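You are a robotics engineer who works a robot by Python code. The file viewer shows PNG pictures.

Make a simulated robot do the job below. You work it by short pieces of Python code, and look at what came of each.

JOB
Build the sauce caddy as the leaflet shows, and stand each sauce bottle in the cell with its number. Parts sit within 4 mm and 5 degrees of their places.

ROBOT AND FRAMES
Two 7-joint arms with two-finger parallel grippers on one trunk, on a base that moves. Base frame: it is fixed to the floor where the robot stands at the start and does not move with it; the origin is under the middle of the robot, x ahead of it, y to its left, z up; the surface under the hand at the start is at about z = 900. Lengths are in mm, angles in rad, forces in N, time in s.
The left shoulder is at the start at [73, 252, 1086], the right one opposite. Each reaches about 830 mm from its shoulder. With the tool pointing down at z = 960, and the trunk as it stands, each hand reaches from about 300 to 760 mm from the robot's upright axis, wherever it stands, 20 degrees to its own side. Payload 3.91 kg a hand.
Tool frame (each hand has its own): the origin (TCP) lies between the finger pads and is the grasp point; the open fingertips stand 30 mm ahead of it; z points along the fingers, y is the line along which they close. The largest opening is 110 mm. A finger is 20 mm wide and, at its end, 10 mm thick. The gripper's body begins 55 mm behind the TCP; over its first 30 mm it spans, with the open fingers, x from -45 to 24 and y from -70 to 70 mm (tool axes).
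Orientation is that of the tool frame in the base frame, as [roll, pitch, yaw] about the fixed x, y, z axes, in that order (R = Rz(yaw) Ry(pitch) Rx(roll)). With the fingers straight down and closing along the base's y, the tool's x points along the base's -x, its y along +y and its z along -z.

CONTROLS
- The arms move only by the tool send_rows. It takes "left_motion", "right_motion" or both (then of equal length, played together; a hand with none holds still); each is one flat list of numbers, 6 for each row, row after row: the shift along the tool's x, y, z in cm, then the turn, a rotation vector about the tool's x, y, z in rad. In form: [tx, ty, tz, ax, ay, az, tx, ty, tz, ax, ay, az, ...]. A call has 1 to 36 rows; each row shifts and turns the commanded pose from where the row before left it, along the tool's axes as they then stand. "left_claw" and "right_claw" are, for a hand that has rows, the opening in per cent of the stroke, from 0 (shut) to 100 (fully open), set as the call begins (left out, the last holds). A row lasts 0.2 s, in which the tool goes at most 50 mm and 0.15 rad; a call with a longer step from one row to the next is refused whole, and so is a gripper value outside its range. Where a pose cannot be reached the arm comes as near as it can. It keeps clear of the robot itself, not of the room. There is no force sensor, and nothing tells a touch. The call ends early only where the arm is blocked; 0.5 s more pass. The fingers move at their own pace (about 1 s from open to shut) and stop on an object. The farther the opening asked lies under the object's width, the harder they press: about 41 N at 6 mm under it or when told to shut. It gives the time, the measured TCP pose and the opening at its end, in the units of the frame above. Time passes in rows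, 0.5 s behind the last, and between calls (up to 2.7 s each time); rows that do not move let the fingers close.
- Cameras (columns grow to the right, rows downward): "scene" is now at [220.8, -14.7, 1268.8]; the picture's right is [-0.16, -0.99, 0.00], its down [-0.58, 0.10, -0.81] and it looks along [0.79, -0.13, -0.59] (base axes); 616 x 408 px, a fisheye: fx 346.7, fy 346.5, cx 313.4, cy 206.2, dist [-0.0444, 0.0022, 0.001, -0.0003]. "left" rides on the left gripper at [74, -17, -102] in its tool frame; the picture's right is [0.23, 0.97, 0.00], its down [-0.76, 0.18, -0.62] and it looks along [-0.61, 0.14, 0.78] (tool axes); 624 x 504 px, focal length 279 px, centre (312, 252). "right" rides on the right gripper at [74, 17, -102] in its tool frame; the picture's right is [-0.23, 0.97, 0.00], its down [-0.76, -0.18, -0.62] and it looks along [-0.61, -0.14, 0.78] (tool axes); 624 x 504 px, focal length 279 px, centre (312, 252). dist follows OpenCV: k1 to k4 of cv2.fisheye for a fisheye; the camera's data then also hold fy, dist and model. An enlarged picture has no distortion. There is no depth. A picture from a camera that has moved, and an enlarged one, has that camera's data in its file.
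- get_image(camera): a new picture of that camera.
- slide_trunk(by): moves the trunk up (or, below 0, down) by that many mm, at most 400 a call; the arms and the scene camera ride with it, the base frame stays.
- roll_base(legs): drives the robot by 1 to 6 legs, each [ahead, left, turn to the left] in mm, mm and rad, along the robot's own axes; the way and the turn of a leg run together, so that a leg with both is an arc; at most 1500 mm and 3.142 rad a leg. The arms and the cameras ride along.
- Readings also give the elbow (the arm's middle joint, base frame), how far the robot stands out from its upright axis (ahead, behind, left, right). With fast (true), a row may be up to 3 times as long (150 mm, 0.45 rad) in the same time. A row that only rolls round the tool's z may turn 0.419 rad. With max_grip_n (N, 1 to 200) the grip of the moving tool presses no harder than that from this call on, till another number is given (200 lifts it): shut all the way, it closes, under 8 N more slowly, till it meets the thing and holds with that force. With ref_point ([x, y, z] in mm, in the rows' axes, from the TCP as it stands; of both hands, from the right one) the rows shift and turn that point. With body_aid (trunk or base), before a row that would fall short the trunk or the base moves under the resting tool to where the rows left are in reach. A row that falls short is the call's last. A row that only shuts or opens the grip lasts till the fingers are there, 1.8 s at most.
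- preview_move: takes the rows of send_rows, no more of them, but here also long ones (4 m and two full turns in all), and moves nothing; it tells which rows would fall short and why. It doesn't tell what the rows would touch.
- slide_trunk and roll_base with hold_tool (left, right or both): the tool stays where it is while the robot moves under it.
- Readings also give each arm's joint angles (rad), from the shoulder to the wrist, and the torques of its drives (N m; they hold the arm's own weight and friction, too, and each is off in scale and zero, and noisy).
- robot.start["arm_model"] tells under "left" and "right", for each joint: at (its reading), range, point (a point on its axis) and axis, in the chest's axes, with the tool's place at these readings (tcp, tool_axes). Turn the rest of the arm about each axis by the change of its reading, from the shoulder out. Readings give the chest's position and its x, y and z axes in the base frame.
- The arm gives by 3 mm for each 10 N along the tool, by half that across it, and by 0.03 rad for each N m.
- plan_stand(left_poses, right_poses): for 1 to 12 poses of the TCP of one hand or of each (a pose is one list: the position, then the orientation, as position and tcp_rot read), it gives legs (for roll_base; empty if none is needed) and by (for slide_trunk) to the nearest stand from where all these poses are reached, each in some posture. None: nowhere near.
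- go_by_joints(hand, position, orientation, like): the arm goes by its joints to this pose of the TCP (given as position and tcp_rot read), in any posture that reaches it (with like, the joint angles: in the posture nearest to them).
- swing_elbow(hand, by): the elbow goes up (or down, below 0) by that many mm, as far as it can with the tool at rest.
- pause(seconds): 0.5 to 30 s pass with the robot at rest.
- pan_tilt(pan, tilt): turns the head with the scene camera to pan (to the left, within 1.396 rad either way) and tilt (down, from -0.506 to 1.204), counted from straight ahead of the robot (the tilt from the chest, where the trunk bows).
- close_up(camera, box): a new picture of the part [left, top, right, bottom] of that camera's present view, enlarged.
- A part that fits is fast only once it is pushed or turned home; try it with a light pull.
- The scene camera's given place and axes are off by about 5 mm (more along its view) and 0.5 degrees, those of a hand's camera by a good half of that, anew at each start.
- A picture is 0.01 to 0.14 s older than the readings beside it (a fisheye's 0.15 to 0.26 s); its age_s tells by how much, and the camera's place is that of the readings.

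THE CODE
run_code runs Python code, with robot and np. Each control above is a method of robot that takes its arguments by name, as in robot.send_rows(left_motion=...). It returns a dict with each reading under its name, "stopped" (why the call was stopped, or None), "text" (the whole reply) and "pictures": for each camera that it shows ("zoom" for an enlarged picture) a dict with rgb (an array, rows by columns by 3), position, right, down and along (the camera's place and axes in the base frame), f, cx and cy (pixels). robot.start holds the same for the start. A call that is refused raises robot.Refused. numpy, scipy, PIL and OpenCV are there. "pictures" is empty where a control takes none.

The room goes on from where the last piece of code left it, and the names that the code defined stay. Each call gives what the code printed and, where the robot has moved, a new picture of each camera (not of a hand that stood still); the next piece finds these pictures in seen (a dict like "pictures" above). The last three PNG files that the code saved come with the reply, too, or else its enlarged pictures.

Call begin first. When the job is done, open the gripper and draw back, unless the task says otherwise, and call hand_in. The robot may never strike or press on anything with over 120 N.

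Request:
begin()

```text
The code runs in /workdir/runs/start0.
time_s: 0.0
left_position: [422.6, 219.7, 1159.1]
left_tcp_rot: [-3.14, 0.0, -3.139]
left_width: 110.1
left_joint angles: [2.641, 0.791, -1.426, 1.827, 2.101, -1.955, 1.171]
left_joint torques: [13.25, -3.0, 5.84, -2.9, -0.01, -0.1, 0.12]
left_elbow: [290.1, 469.2, 1220.4]
right_position: [394.0, -174.5, 1093.0]
right_tcp_rot: [-3.14, 0.001, -3.14]
right_width: 110.1
right_joint angles: [2.264, 0.693, -1.096, 2.046, -1.169, 2.011, -1.669]
right_joint torques: [9.6, -0.65, 5.41, -1.64, 0.06, 0.05, -0.23]
right_elbow: [341.0, -442.4, 1142.4]
trunk travel left (down, up): [-350.0, 164.0]
robot x, y, heading: [1.6, -0.7, -0.001]
stands out: [472.0, 306.0, 538.0, 519.0]
chest position: [56.4, 0.8, 1096.6]
chest axes: [[0.8595, 0.0, -0.5112], [0.0, 1.0, 0.0], [0.5112, 0.0, 0.8595]]
head pan, tilt: [-0.164, 0.635]
at 0 s; pictures: scene, right, left
```

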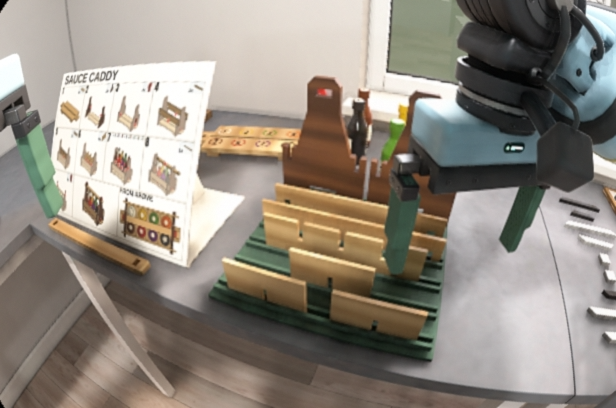

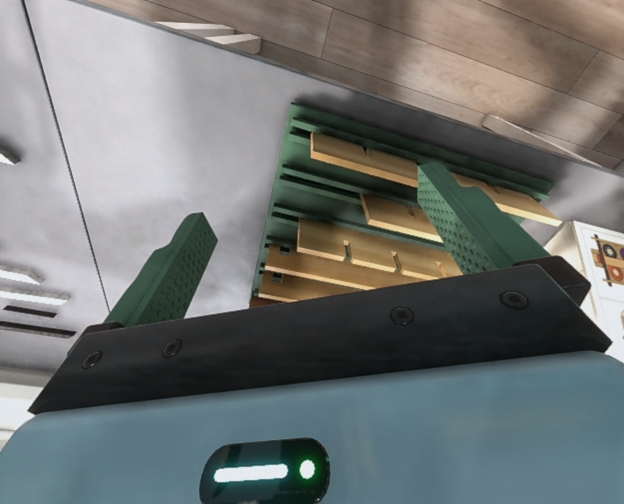

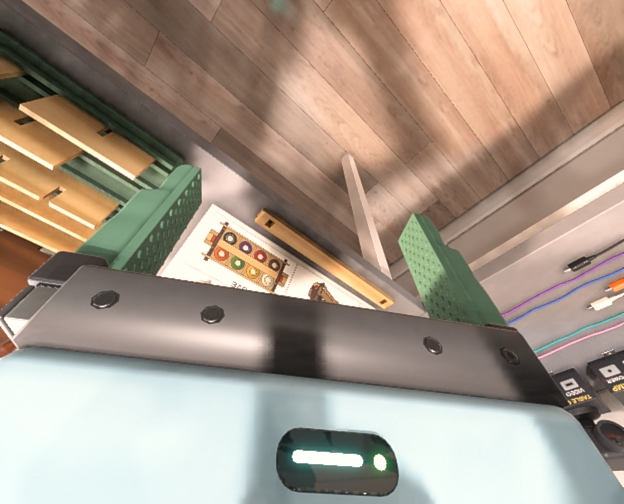

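```python
from PIL import Image
import cv2, json
def save(p,name,scale=1):
    im=Image.fromarray(p['rgb'] if isinstance(p,dict) else p)
    if scale!=1: im=im.resize((int(im.width*scale),int(im.height*scale)),Image.LANCZOS)
    im.save(name)
print(robot.start.keys())
print(robot.start['arm_model'])
r=robot.close_up(camera='scene',box=[45,50,225,270])
p=r['pictures']['zoom']
print({k:v for k,v in p.items() if k!='rgb'},p['rgb'].shape)
print({k:v for k,v in robot.start['pictures']['scene'].items() if k!='rgb'})
```

```text
dict_keys(['stopped', 'text', 'time_s', 'left_position', 'left_tcp_rot', 'left_width', 'left_joint angles', 'left_joint torques', 'left_elbow', 'right_position', 'right_tcp_rot', 'right_width', 'right_joint angles', 'right_joint torques', 'right_elbow', 'trunk travel left (down, up)', 'robot x, y, heading', 'stands out', 'chest position', 'chest axes', 'head pan, tilt', 'pictures', 'arm_model'])
{'left': {'at': [2.64121, 0.79133, -1.42611, 1.82806, 2.1019, -1.9539, 1.17199], 'range': [[-1.15192, 2.96706], [-0.40143, 2.56563], [-2.56563, 2.56563], [0.03491, 2.51327], [-2.86234, 2.86234], [-2.00713, 2.00713], [-3.00197, 3.00197]], 'point': [[20.0, 182.0, 0.0], [20.0, 252.0, 0.0], [53.7, 323.0, 61.6], [138.6, 467.9, 225.8], [161.6, 399.3, 298.8], [186.3, 221.0, 404.8], [214.4, 220.9, 357.5]], 'axis': [[0.0, -1.0, 0.0], [-0.8774, 0.0, 0.4798], [-0.3372, -0.7113, -0.6167], [0.9174, -0.1014, -0.3848], [-0.1184, 0.8536, -0.5073], [-0.7922, -0.3892, -0.47], [-0.511, 0.002, 0.8596]], 'slides': [False, False, False, False, False, False, False], 'tcp': [283.4, 220.6, 241.5], 'tool_axes': [[-0.8596, -0.001, -0.511], [0.0002, 1.0, -0.0022], [0.511, -0.002, -0.8596]]}, 'right': {'at': [2.26439, 0.69324, -1.09676, 2.04518, -1.16955, 2.00992, -1.66923], 'range': [[-1.15192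, 2.96706], [-0.40143, 2.56563], [-2.56563, 2.56563], [0.03491, 2.51327], [-2.86234, 2.86234], [-2.00713, 2.00713], [-3.00197, 3.00197]], 'point': [[20.0, -182.0, 0.0], [20.0, -252.0, 0.0], [79.1, -315.8, 49.1], [221.2, -444.1, 185.1], [225.1, -363.3, 248.4], [195.7, -175.1, 334.2], [223.8, -175.1, 287.0]], 'axis': [[0.0, -1.0, 0.0], [0.6393, 0.0, -0.769], [0.5915, -0.639, 0.4917], [-0.7931, -0.3511, 0.4977], [-0.1409, 0.9007, 0.4109], [-0.8553, 0.0983, -0.5088], [0.5113, 0.0, -0.8594]], 'slides': [False, False, False, False, False, False, False], 'tcp': [292.8, -175.1, 170.9], 'tool_axes': [[-0.8594, 0.0001, -0.5113], [0.0001, 1.0, 0.0], [0.5113, 0.0, -0.8594]]}}
{'position': array([ 220.8,  -14.7, 1268.8]), 'right': array([-0.1631, -0.9866,  0.    ]), 'down': array([-0.585 ,  0.0967, -0.8052]), 'along': array([ 0.7944, -0.1313, -0.593 ]), 'f': 668.4, 'cx': 782.6, 'cy': 450.4, 'age_s': 0.232} (616, 616, 3)
{'position': array([ 220.8,  -14.7, 1268.8]), 'right': array([-0.1631, -0.9866,  0.    ]), 'down': array([-0.585 ,  0.0967, -0.8052]), 'along': array([ 0.7944, -0.1313, -0.593 ]), 'f': 346.7, 'cx': 313.4, 'cy': 206.2, 'fy': 346.5, 'dist': array([-0.0444,  0.0022,  0.001 , -0.0003]), 'model': 'fisheye', 'age_s': 0.232}
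at 0 s; pictures: 002_zoom.png
```

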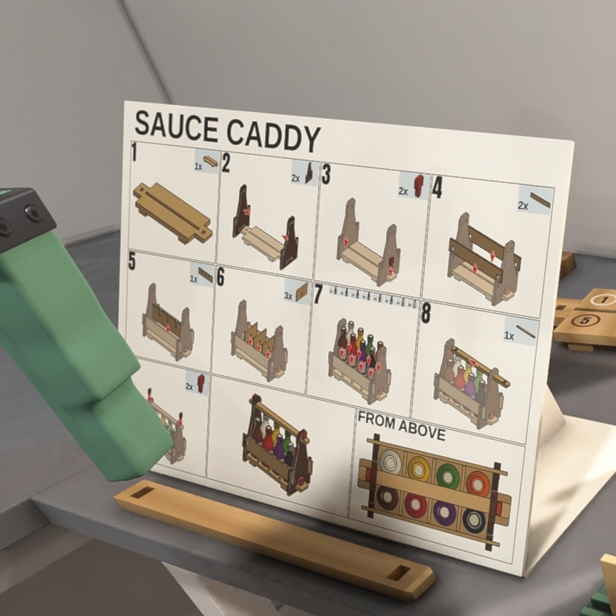

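```python
def zoom(cam,box,name=None):
    r=robot.close_up(camera=cam,box=box)
    p=r['pictures']['zoom']
    if name: save(p,name)
    return p
zoom('scene',[55,76,130,140],'a.png')
zoom('scene',[115,76,205,145],'b.png')
zoom('scene',[48,122,128,185],'c.png')
```

```text
at 0 s; pictures: a.png, b.png, c.png
```

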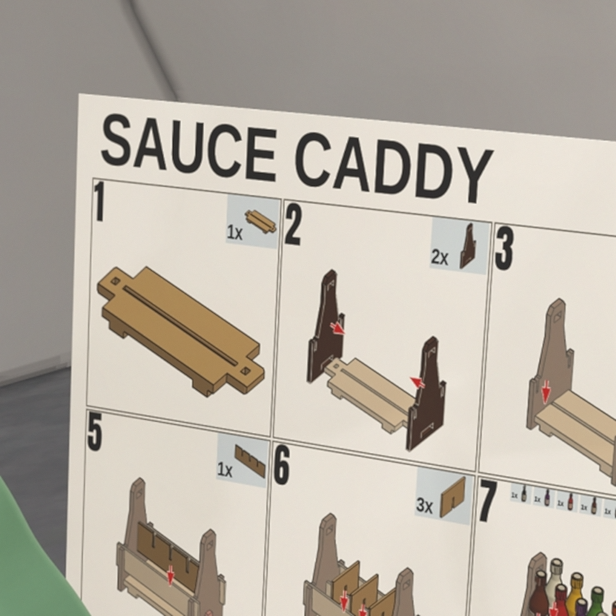

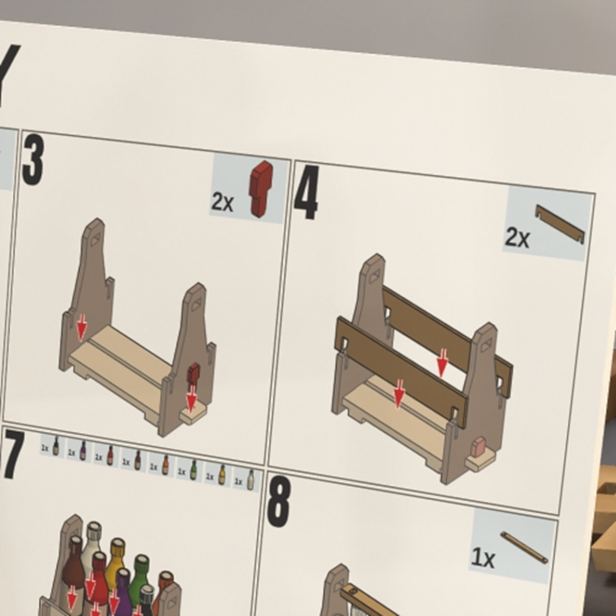

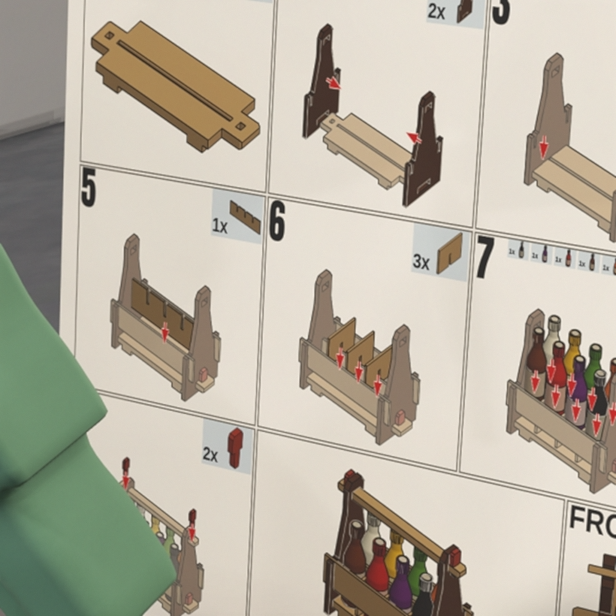

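```python
zoom('scene',[105,126,195,200],'a.png')
zoom('scene',[112,185,190,262],'b.png')
zoom('scene',[48,168,122,242],'c.png')
```

```text
at 0 s; pictures: a.png, b.png, c.png
```

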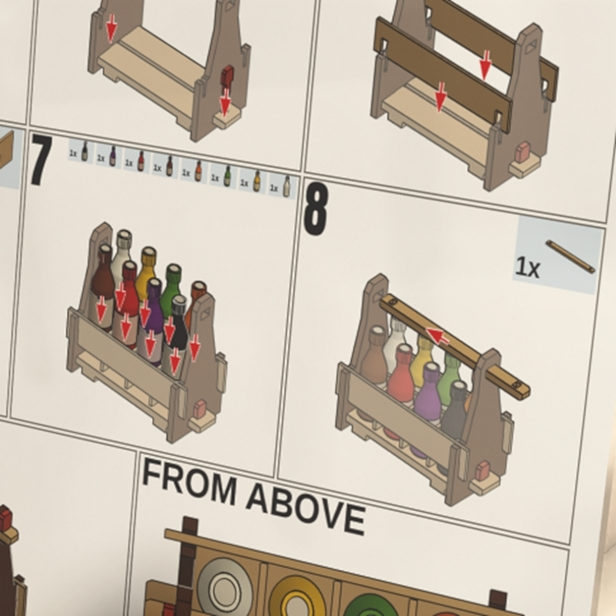

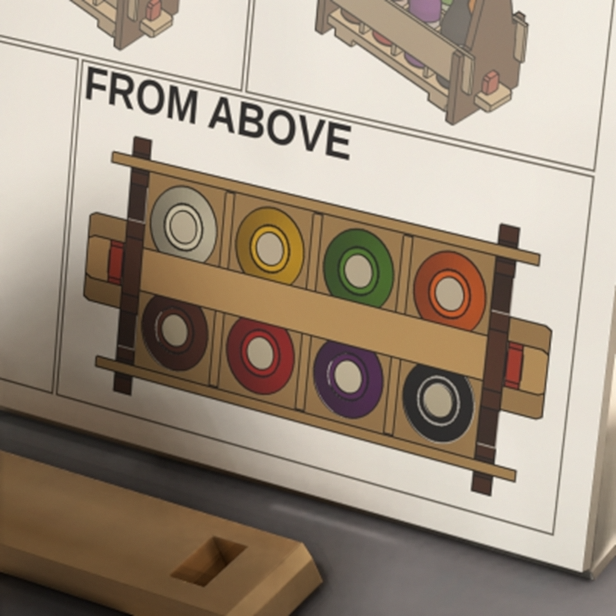

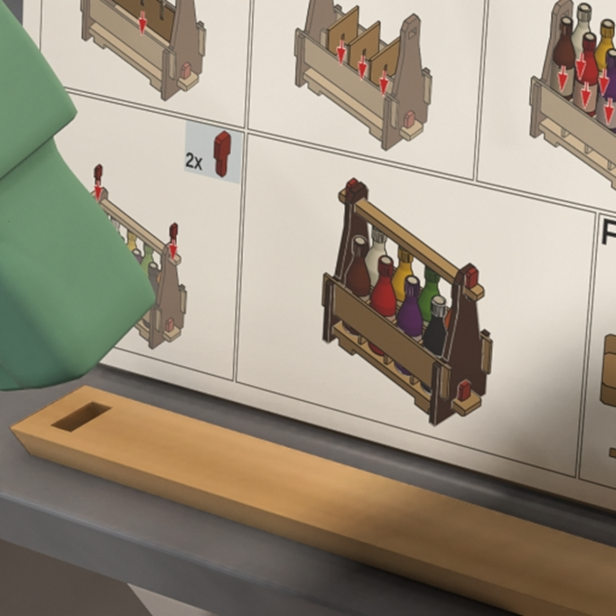

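```python
for nm,(pa,ti) in zip('abc',[(0.7,0.6),(-0.9,0.6),(-0.2,0.3)]):
    r=robot.pan_tilt(pan=pa,tilt=ti)
    p=robot.get_image(camera='scene')['pictures']['scene']
    save(p,nm+'.png',1.6)
print(r['text'])
```

```text
time_s: 5.1
left_position: [422.6, 219.7, 1159.1]
left_tcp_rot: [-3.14, 0.0, -3.139]
left_width: 110.1
left_joint angles: [2.641, 0.791, -1.426, 1.827, 2.101, -1.955, 1.173]
left_joint torques: [13.24, -2.58, 6.12, -2.72, -0.06, -0.08, 0.15]
left_elbow: [290.1, 469.2, 1220.4]
right_position: [394.0, -174.5, 1093.0]
right_tcp_rot: [-3.14, 0.001, -3.14]
right_width: 110.1
right_joint angles: [2.264, 0.693, -1.096, 2.046, -1.169, 2.011, -1.669]
right_joint torques: [9.78, -0.5, 5.76, -2.33, 0.09, 0.08, -0.24]
right_elbow: [341.0, -442.4, 1142.4]
trunk travel left (down, up): [-350.0, 164.0]
robot x, y, heading: [1.6, -0.7, -0.001]
stands out: [472.0, 306.0, 538.0, 519.0]
chest position: [56.4, 0.8, 1096.6]
chest axes: [[0.8595, 0.0, -0.5112], [0.0, 1.0, 0.0], [0.5112, 0.0, 0.8595]]
head pan, tilt: [-0.202, 0.3]
at 5 s; pictures: scene, a.png, b.png, c.png
```

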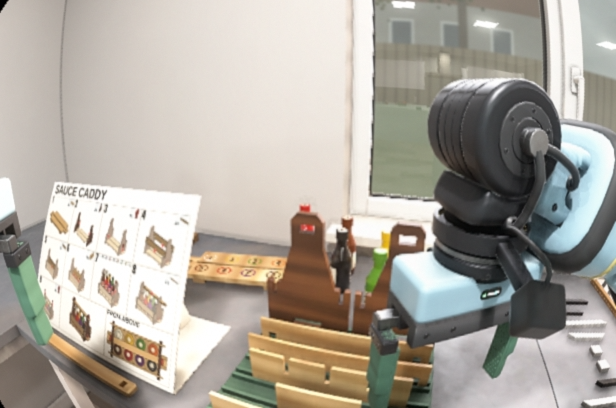

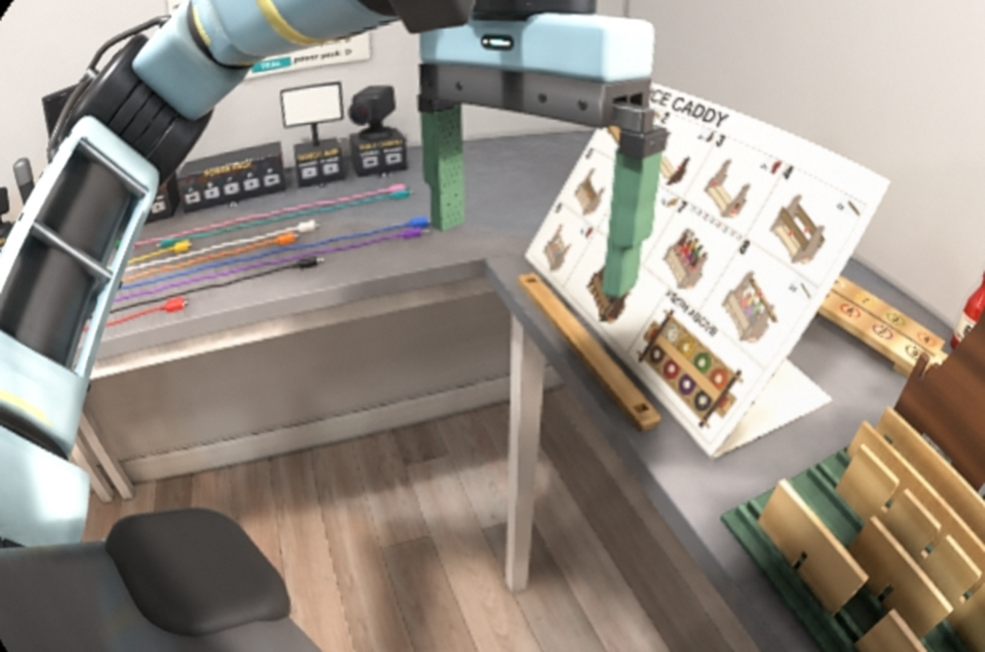

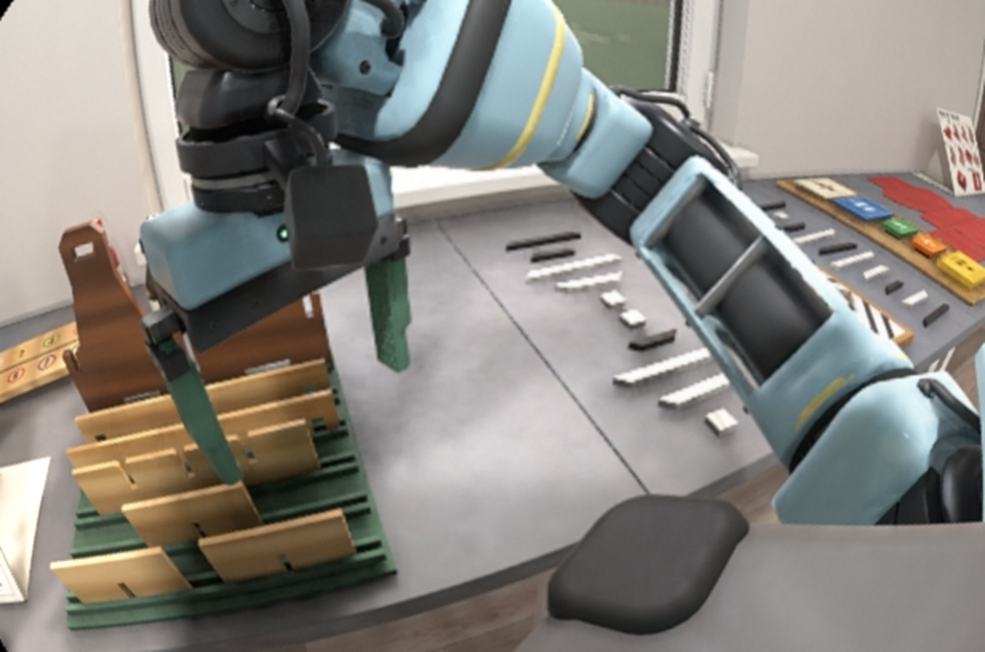

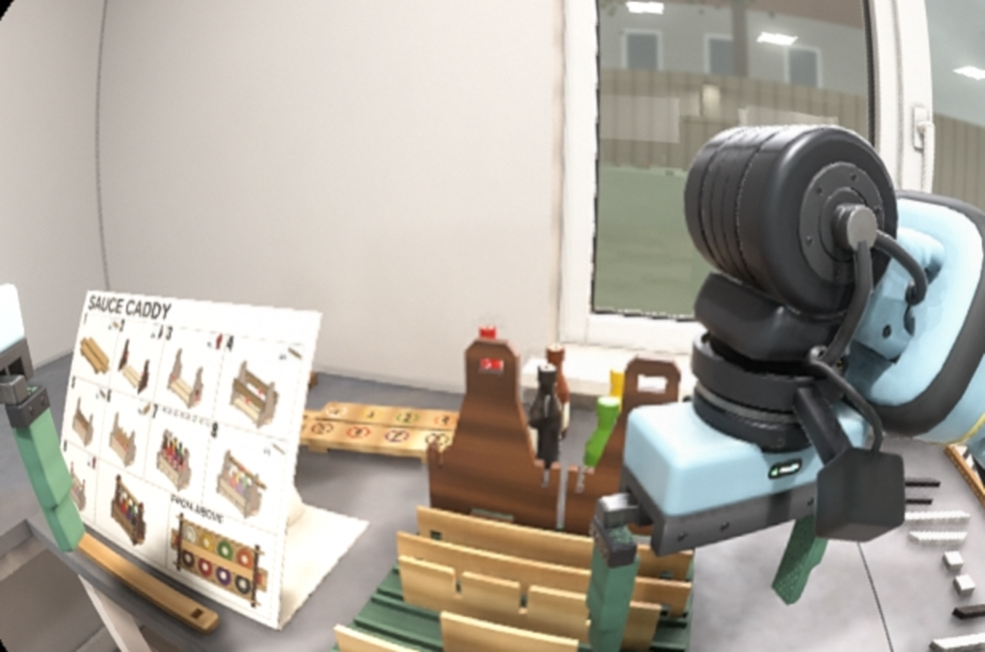

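```python
from scipy.spatial.transform import Rotation as Rot
np.set_printoptions(precision=2,suppress=True,linewidth=150)
S=dict(r)
def upd(r):
    for k,v in r.items():
        if k not in('pictures',): S[k]=v
    if r.get('stopped'): print('STOPPED:',r['stopped'])
    return r
def rpy2R(a): return Rot.from_euler('xyz',a).as_matrix()
def R2rpy(R): return Rot.from_matrix(R).as_euler('xyz')
def pose(h): return np.array(S[h+'_position'],float), rpy2R(S[h+'_tcp_rot'])
def Rz(a): return Rot.from_euler('z',a).as_matrix()
def Ry(a): return Rot.from_euler('y',a).as_matrix()
def Rx(a): return Rot.from_euler('x',a).as_matrix()
RD=np.diag([-1.,1,-1])
def mkrows(p0,R0,way,step=30,rstep=0.12,minrows=1):
    rows=[];p=p0.copy();R=R0.copy()
    for (p1,R1) in way:
        p1=np.array(p1,float)
        if R1 is None: R1=R.copy()
        rv=Rot.from_matrix(R.T@R1).as_rotvec()
        n=max(minrows,int(np.ceil(np.linalg.norm(p1-p)/step)),int(np.ceil(np.linalg.norm(rv)/rstep)))
        dp=(p1-p)/n; dR=Rot.from_rotvec(rv/n).as_matrix()
        for i in range(n):
            rows.append(list(R.T@dp/10)+list(rv/n))
            R=R@dR; p=p+dp
    return rows
def flat(rows): return [float(x) for r in rows for x in r]
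def st(h=None):
    for hh in ([h] if h else ['left','right']):
        print(hh,np.array(S[hh+'_position']),'rpy',np.round(S[hh+'_tcp_rot'],3).tolist(),'w',S[hh+'_width'],'q',S[hh+'_joint angles'],'el',S[hh+'_elbow'])
def mv(h,p=None,R=None,claw=None,step=30,rstep=0.12,way=None,quiet=False,**kw):
    p0,R0=pose(h)
    if way is None: way=[(p0 if p is None else p,R0 if R is None else R)]
    rows=mkrows(p0,R0,way,step,rstep)
    r=None
    for i in range(0,len(rows),36):
        a={h+'_motion':flat(rows[i:i+36])}
        if claw is not None: a[h+'_claw']=claw
        a.update(kw)
        r=upd(robot.send_rows(**a))
        if r.get('stopped'): break
    if not quiet: st(h)
    return r
def prev(h,p=None,R=None,way=None):
    p0,R0=pose(h)
    if way is None: way=[(p0 if p is None else p,R0 if R is None else R)]
    rows=mkrows(p0,R0,way,60,0.2)
    r=robot.preview_move(**{h+'_motion':flat(rows[:36])})
    return r['text']
r=upd(robot.slide_trunk(by=160)); print(r['text'])
print(prev('right',[330,-400,1250]))
```

```text
time_s: 7.6
left_position: [424.8, 219.9, 1317.6]
left_tcp_rot: [-3.136, -0.002, 3.139]
left_width: 110.1
left_joint angles: [2.11, 0.693, -1.351, 1.611, 1.927, -2.007, 1.033]
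left_joint torques: [14.46, -1.23, 6.61, -1.12, -0.24, -0.06, 0.04]
left_elbow: [258.6, 440.9, 1366.5]
right_position: [398.4, -174.8, 1252.1]
right_tcp_rot: [-3.14, -0.001, -3.14]
right_width: 110.1
right_joint angles: [1.85, 0.641, -1.159, 1.834, -1.319, 2.011, -1.869]
right_joint torques: [10.58, 1.02, 6.37, -0.72, 0.18, 0.05, -0.18]
right_elbow: [288.3, -430.4, 1304.6]
trunk travel left (down, up): [-510.0, 4.0]
robot x, y, heading: [1.7, -0.7, -0.001]
stands out: [476.0, 280.0, 516.0, 503.0]
chest position: [-10.3, -0.4, 1258.7]
chest axes: [[0.9891, 0.0, -0.1472], [0.0, 1.0, 0.0], [0.1472, 0.0, 0.9891]]
head pan, tilt: [-0.202, 0.3]
every row is in reach
at 8 s; pictures: scene, right, left
```

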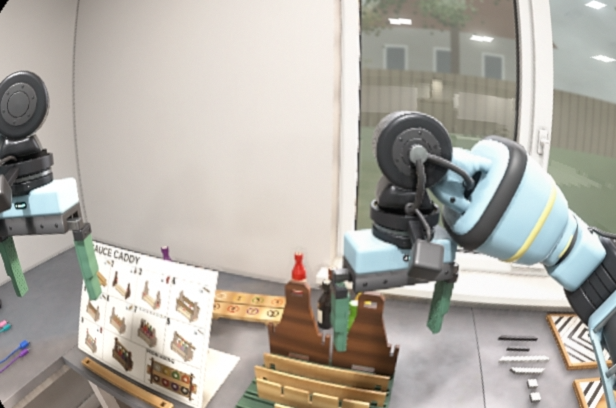

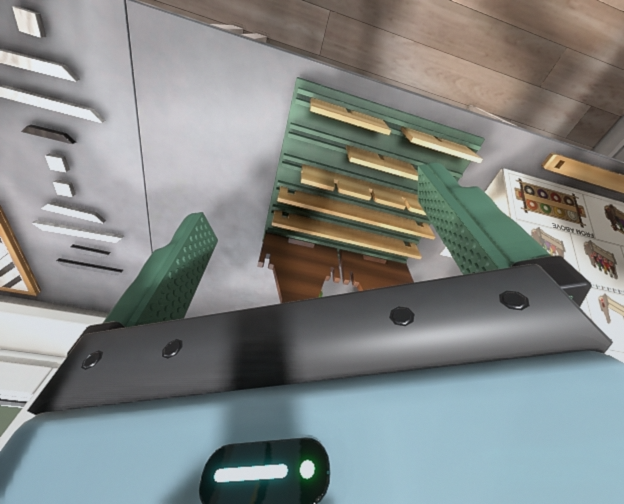

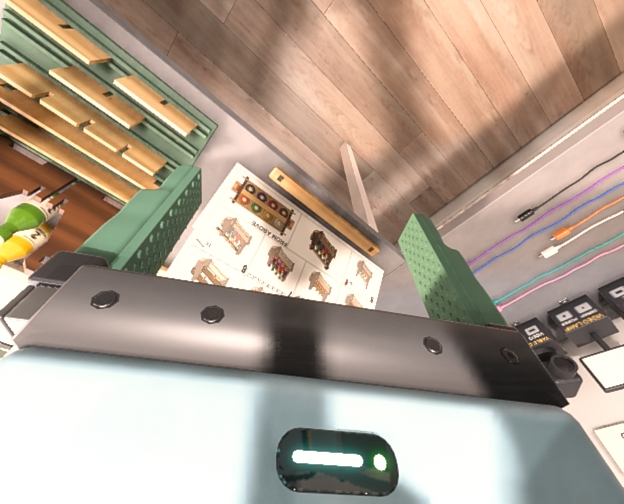

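```python
mv('right',[280,-430,1230])
mv('left',[300,400,1290])
upd(robot.pan_tilt(pan=-0.15,tilt=0.62))
p=robot.get_image(camera='scene')['pictures']['scene']; save(p,'a.png',2)
print({k:v for k,v in p.items() if k!='rgb'})
```

```text
right [ 276.7 -429.9 1230.5] rpy [-3.14, 0.002, -3.14] w 110.1 q [2.037, 1.515, -1.353, 2.131, -1.241, 2.018, -2.449] el [49.1, -581.9, 1279.1]
left [ 296.8  399.2 1292.1] rpy [-3.139, 0.001, 3.141] w 110.1 q [2.519, 1.323, -1.773, 2.0, 2.03, -2.018, 0.763] el [82.1, 564.7, 1335.8]
{'position': array([  98.6,  -13.6, 1457.5]), 'right': array([-0.15, -0.99,  0.  ]), 'down': array([-0.57,  0.09, -0.81]), 'along': array([ 0.8 , -0.12, -0.58]), 'f': 346.7, 'cx': 313.4, 'cy': 206.2, 'fy': 346.5, 'dist': array([-0.04,  0.  ,  0.  , -0.  ]), 'model': 'fisheye', 'age_s': 0.235}
at 14 s; pictures: scene, right, left, a.png
```

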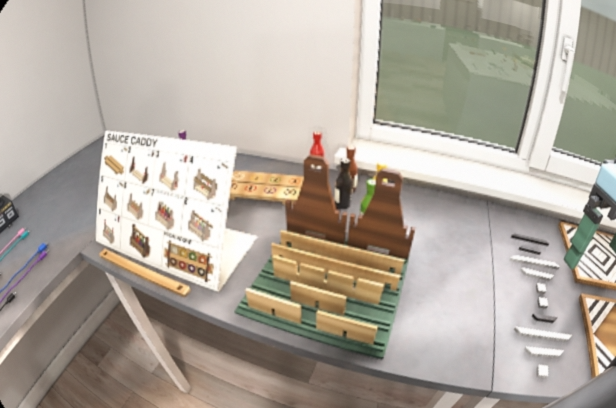

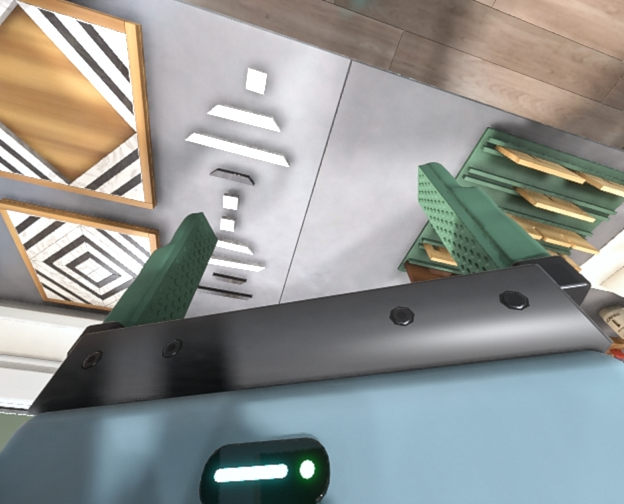

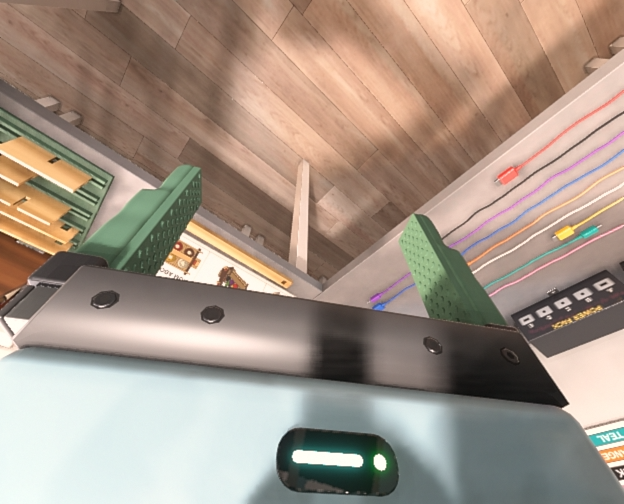

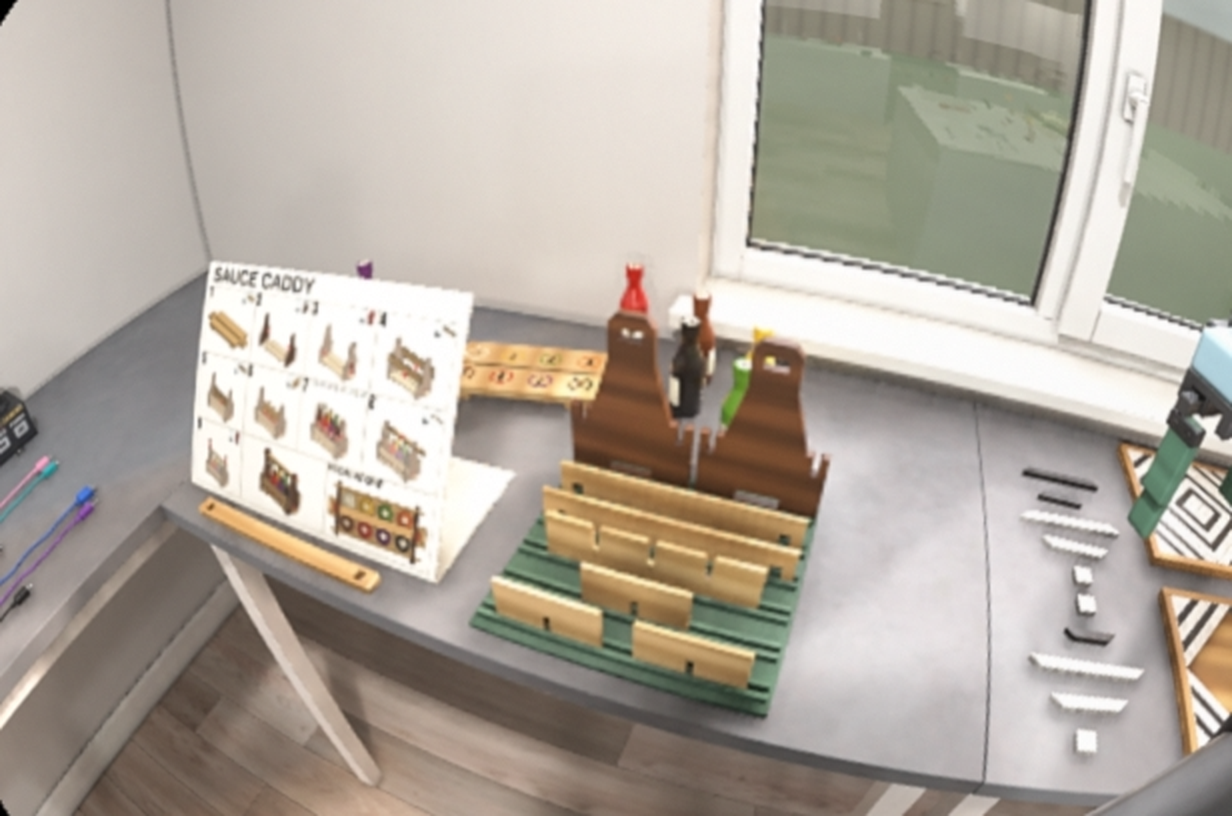

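```python
def camR(p): return np.array([p['right'],p['down'],p['along']],float)
def ray(p,u,v):
    if p.get('model')=='fisheye':
        K=np.array([[p['f'],0,p['cx']],[0,p['fy'],p['cy']],[0,0,1.]])
        x=cv2.fisheye.undistortPoints(np.array([[[u,v]]],float),K,np.array(p['dist'],float))[0,0]
        d=np.array([x[0],x[1],1])
    else: d=np.array([(u-p['cx'])/p['f'],(v-p['cy'])/p['f'],1])
    d=camR(p).T@d
    return d/np.linalg.norm(d)
def onz(p,u,v,z=900):
    d=ray(p,u,v); o=np.array(p['position'],float); return o+d*(z-o[2])/d[2]
def onplane(p,u,v,P0,n):
    d=ray(p,u,v); o=np.array(p['position'],float); n=np.array(n,float); return o+d*((np.array(P0)-o)@n)/(d@n)
def proj(p,P):
    P=np.asarray(P,float); c=(P-np.array(p['position']))@camR(p).T
    if p.get('model')=='fisheye':
        rr=np.hypot(c[...,0],c[...,1]); th=np.arctan2(rr,c[...,2]); k=p['dist']
        td=th*(1+k[0]*th**2+k[1]*th**4+k[2]*th**6+k[3]*th**8)
        s=td/np.maximum(rr,1e-9)
        return np.stack([p['f']*c[...,0]*s+p['cx'],p['fy']*c[...,1]*s+p['cy']],-1)
    z=np.where(c[...,2]>1,c[...,2],np.nan)
    return np.stack([p['f']*c[...,0]/z+p['cx'],p['f']*c[...,1]/z+p['cy']],-1)
def tri(obs):
    A=np.zeros((3,3));b=np.zeros(3)
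    for p,u,v in obs:
        d=ray(p,u,v);M=np.eye(3)-np.outer(d,d);A+=M;b+=M@np.array(p['position'],float)
    X=np.linalg.solve(A,b)
    res=[np.linalg.norm(np.cross(X-np.array(p['position']),ray(p,u,v))) for p,u,v in obs]
    return X,np.round(res,1)
def ortho(p,xr,yr,z=900,s=1.0,grid=50):
    xs=np.arange(xr[1],xr[0],-1/s); ys=np.arange(yr[1],yr[0],-1/s)
    X,Y=np.meshgrid(xs,ys,indexing='ij')
    uv=np.nan_to_num(proj(p,np.stack([X,Y,np.full_like(X,z)],-1)),nan=-10).astype(np.float32)
    im=cv2.remap(p['rgb'],uv[...,0],uv[...,1],cv2.INTER_CUBIC).copy()
    if grid:
        ov=im.copy()
        for x in np.arange(np.ceil(xr[0]/grid)*grid,xr[1],grid):
            r_=int(round((xr[1]-x)*s)); cv2.line(ov,(0,r_),(im.shape[1],r_),(0,255,255),1); cv2.putText(im,'%d'%x,(2,r_-2),0,0.4,(255,0,0),1);cv2.putText(ov,'%d'%x,(2,r_-2),0,0.4,(255,0,0),1)
        for y in np.arange(np.ceil(yr[0]/grid)*grid,yr[1],grid):
            c_=int(round((yr[1]-y)*s)); cv2.line(ov,(c_,0),(c_,im.shape[0]),(0,255,255),1); cv2.putText(im,'%d'%y,(c_+2,10),0,0.4,(255,0,0),1);cv2.putText(ov,'%d'%y,(c_+2,10),0,0.4,(255,0,0),1)
        im=cv2.addWeighted(im,0.65,ov,0.35,0)
    return im
def img(cam): return robot.get_image(camera=cam)['pictures'][cam]
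sc0=p
save(ortho(sc0,[100,1400],[-800,900],s=0.7,grid=100),'a.png')
z1=zoom('scene',[200,110,440,260],'b.png')
z2=zoom('scene',[230,200,420,365],'c.png')
```

```text
at 14 s; pictures: a.png, b.png, c.png
```

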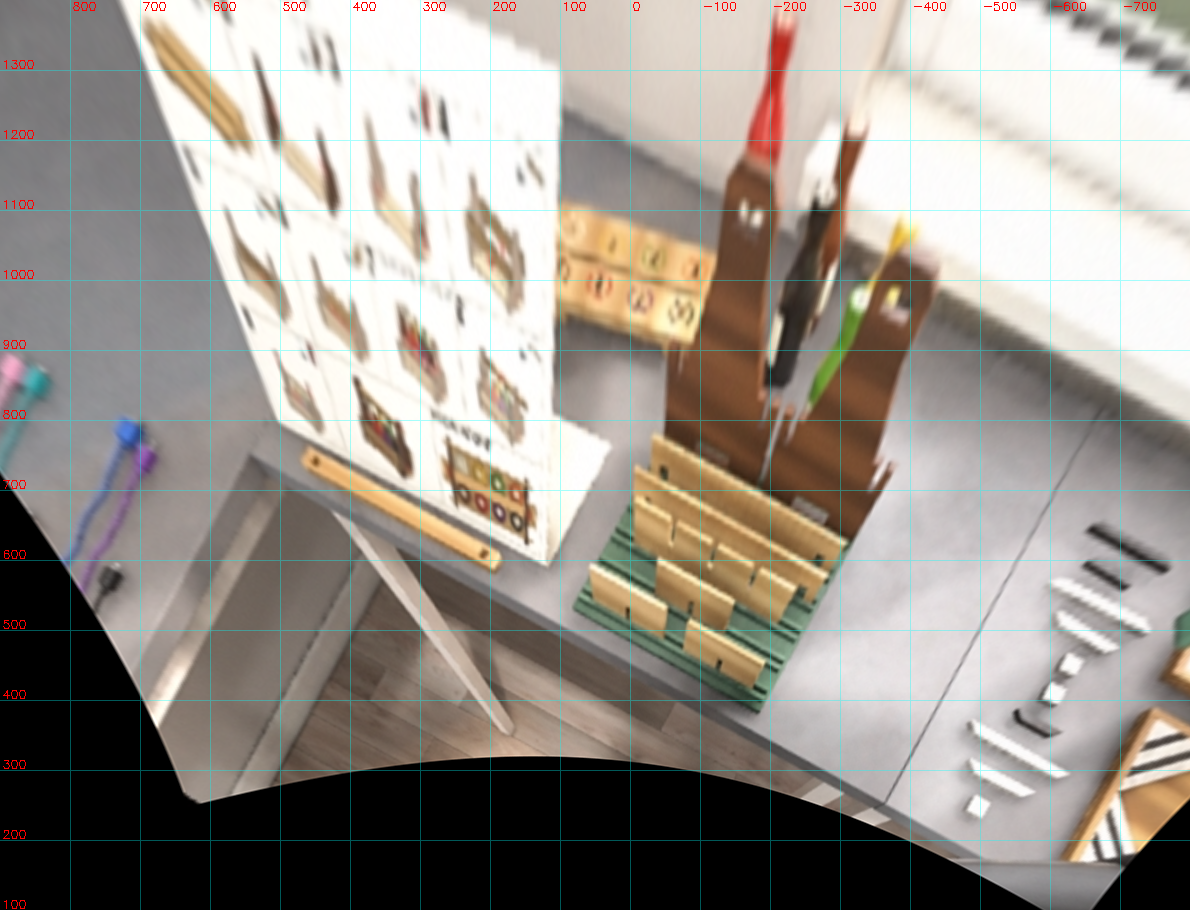

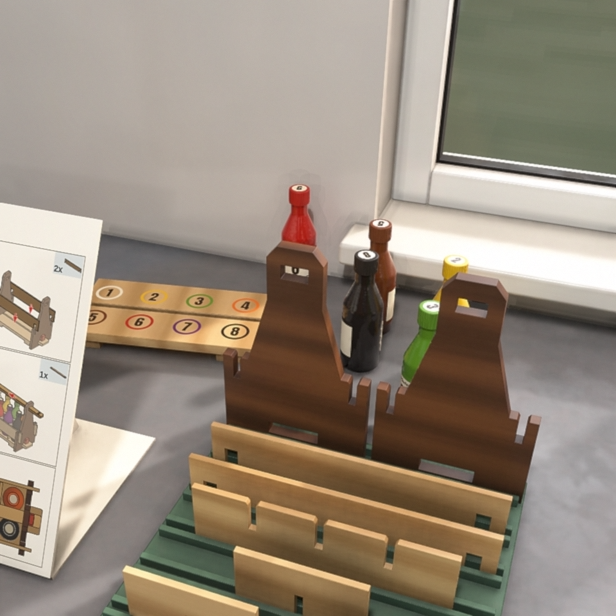

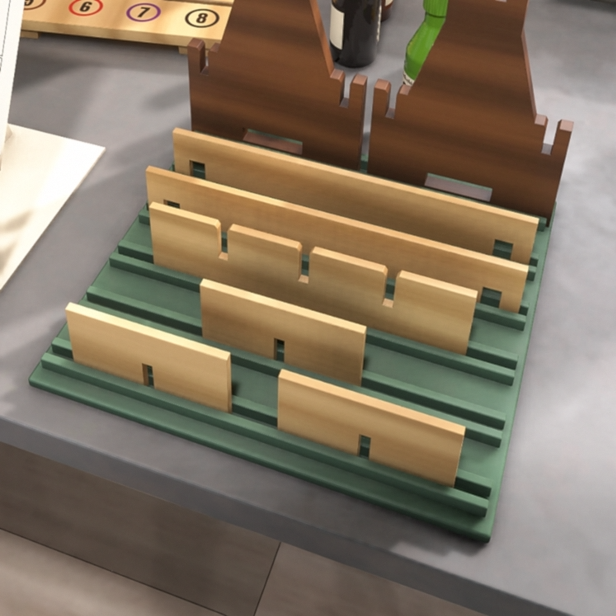

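```python
r=upd(robot.roll_base(legs=[[0,0,-0.507],[0,250,0]])); print(r['text'])
upd(robot.pan_tilt(pan=0.1,tilt=0.55))
sc1=img('scene'); save(sc1,'a.png',2)
```

```text
time_s: 18.2
left_position: [576.6, 427.9, 1292.4]
left_tcp_rot: [-3.138, 0.002, 2.633]
left_width: 110.1
left_joint angles: [2.519, 1.323, -1.773, 1.998, 2.03, -2.019, 0.763]
left_joint torques: [8.67, -9.36, 5.62, -2.29, -0.03, -0.07, 0.03]
left_elbow: [469.6, 677.0, 1339.0]
right_position: [157.0, -287.5, 1231.9]
right_tcp_rot: [-3.14, 0.001, 2.634]
right_width: 110.1
right_joint angles: [2.026, 1.511, -1.363, 2.128, -1.248, 2.011, -2.45]
right_joint torques: [4.77, -5.05, 5.6, -1.84, 0.07, 0.16, -0.2]
right_elbow: [-118.7, -311.1, 1284.5]
trunk travel left (down, up): [-514.0, 1.0]
robot x, y, heading: [124.4, 220.0, -0.508]
stands out: [349.0, 280.0, 638.0, 648.0]
chest position: [107.4, 230.0, 1261.7]
chest axes: [[0.8677, -0.4819, -0.1221], [0.4854, 0.8743, -0.0012], [0.1073, -0.0582, 0.9925]]
head pan, tilt: [-0.15, 0.62]
at 19 s; pictures: scene, right, left, a.png
```

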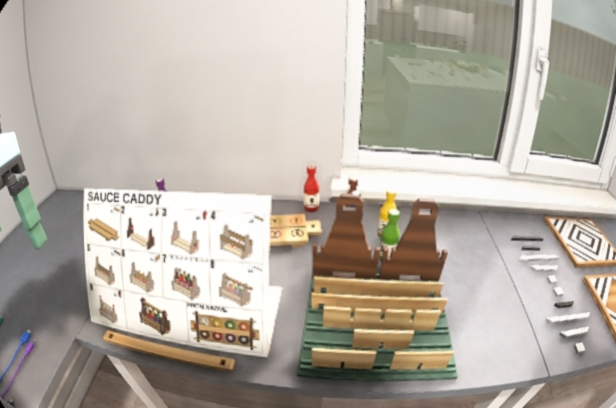

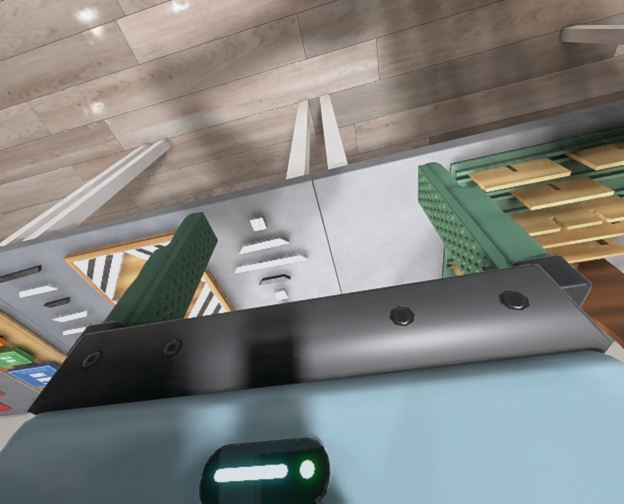

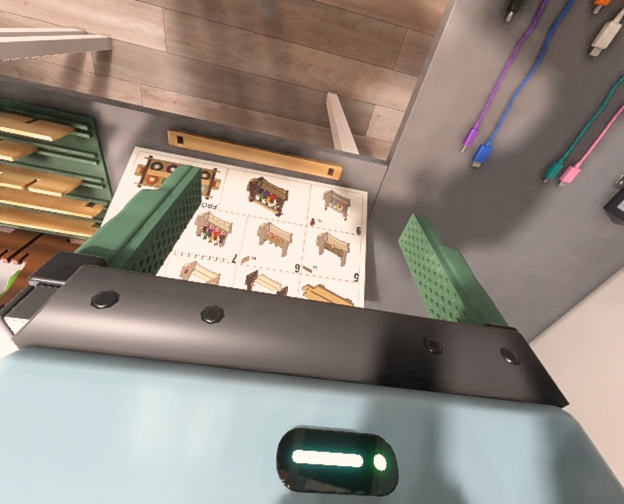

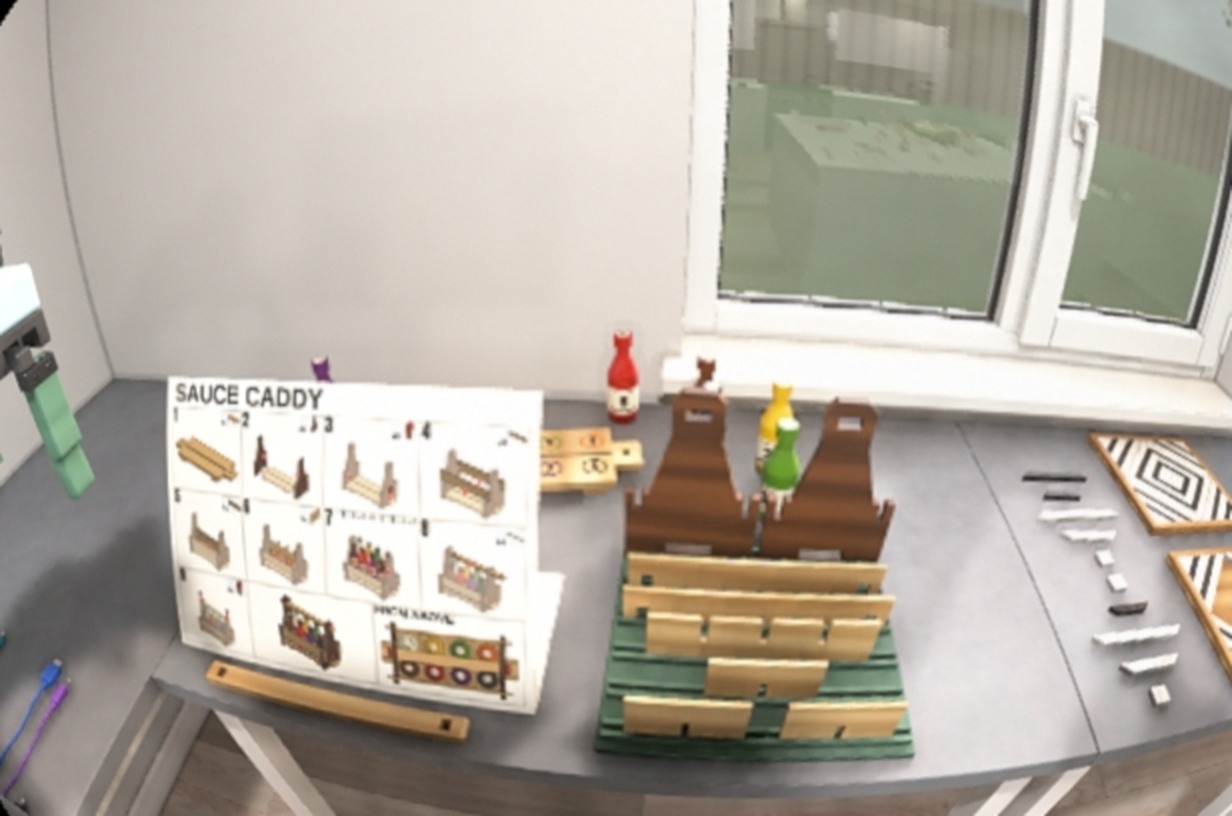

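```python
TH=-0.507; RT=Rz(-TH)   # base -> table frame
def pose(h): return RT@np.array(S[h+'_position'],float), RT@rpy2R(S[h+'_tcp_rot'])
def toT(p):
    if p.get('T'): return p
    q=dict(p)
    for k in('position','right','down','along'): q[k]=RT@np.array(p[k],float)
    q['T']=True
    return q
def img(cam): return toT(robot.get_image(camera=cam)['pictures'][cam])
def zoom(cam,box,name=None):
    p=toT(robot.close_up(camera=cam,box=[float(b) for b in box])['pictures']['zoom'])
    if name: save(p,name)
    return p
def st(h=None):
    for hh in ([h] if h else ['left','right']):
        p,R=pose(hh)
        print(hh,p.round(1),'x',np.round(R[:,0],3).tolist(),'z',np.round(R[:,2],3).tolist(),'w',S[hh+'_width'],'q',np.round(S[hh+'_joint angles'],2).tolist(),'el',(RT@np.array(S[hh+'_elbow'])).round(0))
def rb():
    x,y,h=S['robot x, y, heading']; P=RT@np.array([x,y,0]); 
    print('robot uv',P[:2].round(1),'head',round(h-TH,3),'chest',(RT@np.array(S['chest position'])).round(0),'out',S['stands out'],'trunk',S['trunk travel left (down, up)'])
    return P[0],P[1],h-TH
sc0=toT(sc0); sc1=toT(sc1); z1=toT(z1); z2=toT(z2)
upd(robot.pan_tilt(pan=0.0,tilt=1.2))
sc2=img('scene'); save(sc2,'a.png',1.5)
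save(ortho(sc1,[300,1150],[-400,1000],s=0.8,grid=100),'b.png')
st();rb()
```

```text
left [ 294.6  651.8 1292.4] x [-1.0, 0.002, -0.002] z [0.002, -0.002, -1.0] w 110.1 q [2.52, 1.32, -1.77, 2.0, 2.03, -2.02, 0.76] el [  83.  817. 1338.]
right [ 275.6 -176.6 1229.9] x [-1.0, 0.001, -0.001] z [0.001, 0.001, -1.0] w 110.1 q [2.03, 1.51, -1.36, 2.13, -1.25, 2.01, -2.45] el [  47. -330. 1284.]
robot uv [  1.9 252.2] head -0.001 chest [ -17.  253. 1262.] out [349.0, 280.0, 637.0, 650.0] trunk [-514.0, 1.0]
at 21 s; pictures: scene, a.png, b.png
```

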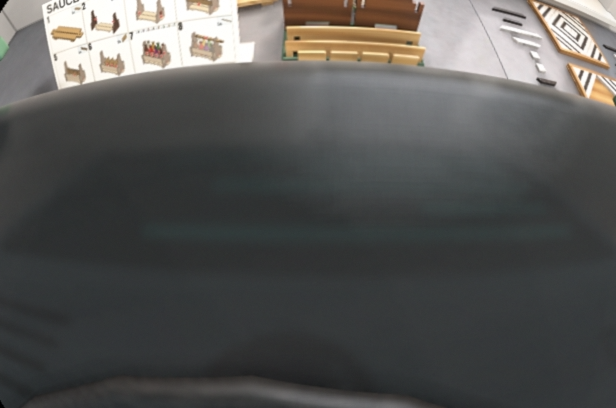

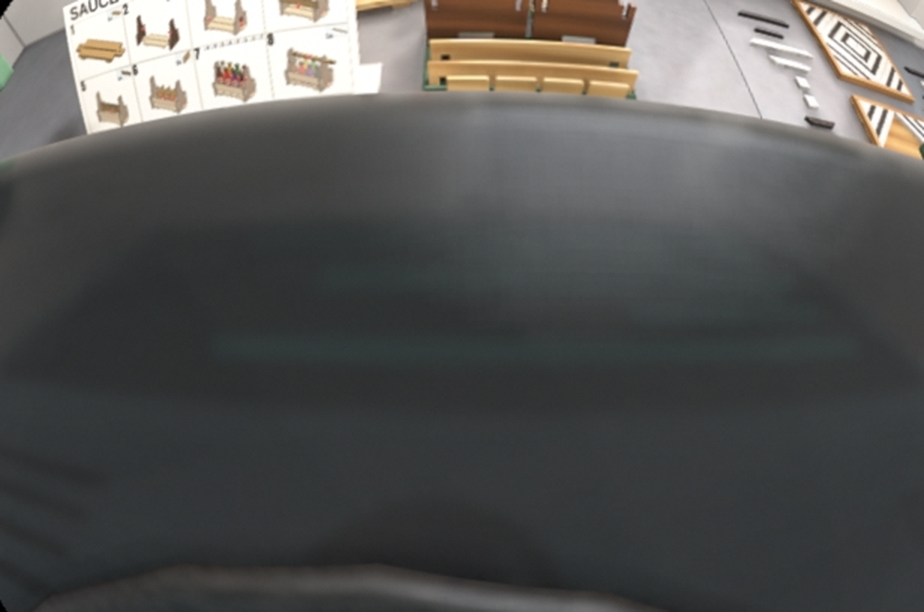

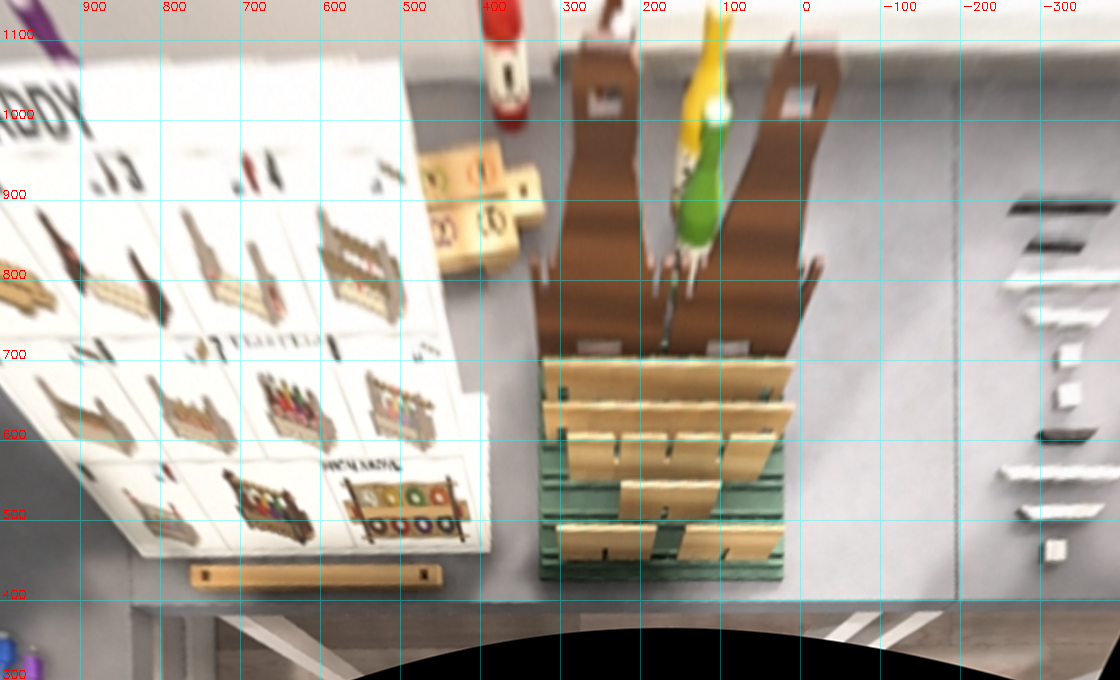

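```python
upd(robot.pan_tilt(pan=0.1,tilt=0.55))
print(tri([(sc0,472/2,293/2),(sc1,543/2,391/2)]), tri([(sc0,212/2,262/2),(sc1,169/2,377/2)]))
R=RD@Ry(-0.15)
print(R[:,2])
print(prev('left',[680,560,1310],R))
mv('left',[680,560,1310],R)
l1=img('left'); save(l1,'a.png',2)
```

```text
(array([ 598.85,  383.82, 1174.28]), array([0.3, 0.3])) (array([ 601.96,  815.63, 1169.69]), array([0.6, 0.6]))
[ 0.15  0.   -0.99]
left hand would fall short: row 6, 7 (row 6: the arm is stretched; short by 6.0 mm and 0.0 rad; no clear posture reaches the last pose from here; it does with the base 200.0 mm ahead and 0.0 to the left; it does with the tool turned by [-0.262, -0.454, 0.0] rad about the base axes; with body_aid the robot looks for a place from which the rows are in reach)
left [ 621.9  574.9 1304.4] x [-0.992, 0.004, -0.13] z [0.13, -0.004, -0.992] w 110.1 q [2.1, 0.19, -1.91, 0.17, 1.9, -1.79, -0.03] el [ 310.  541. 1382.]
at 26 s; pictures: scene, left, a.png
```

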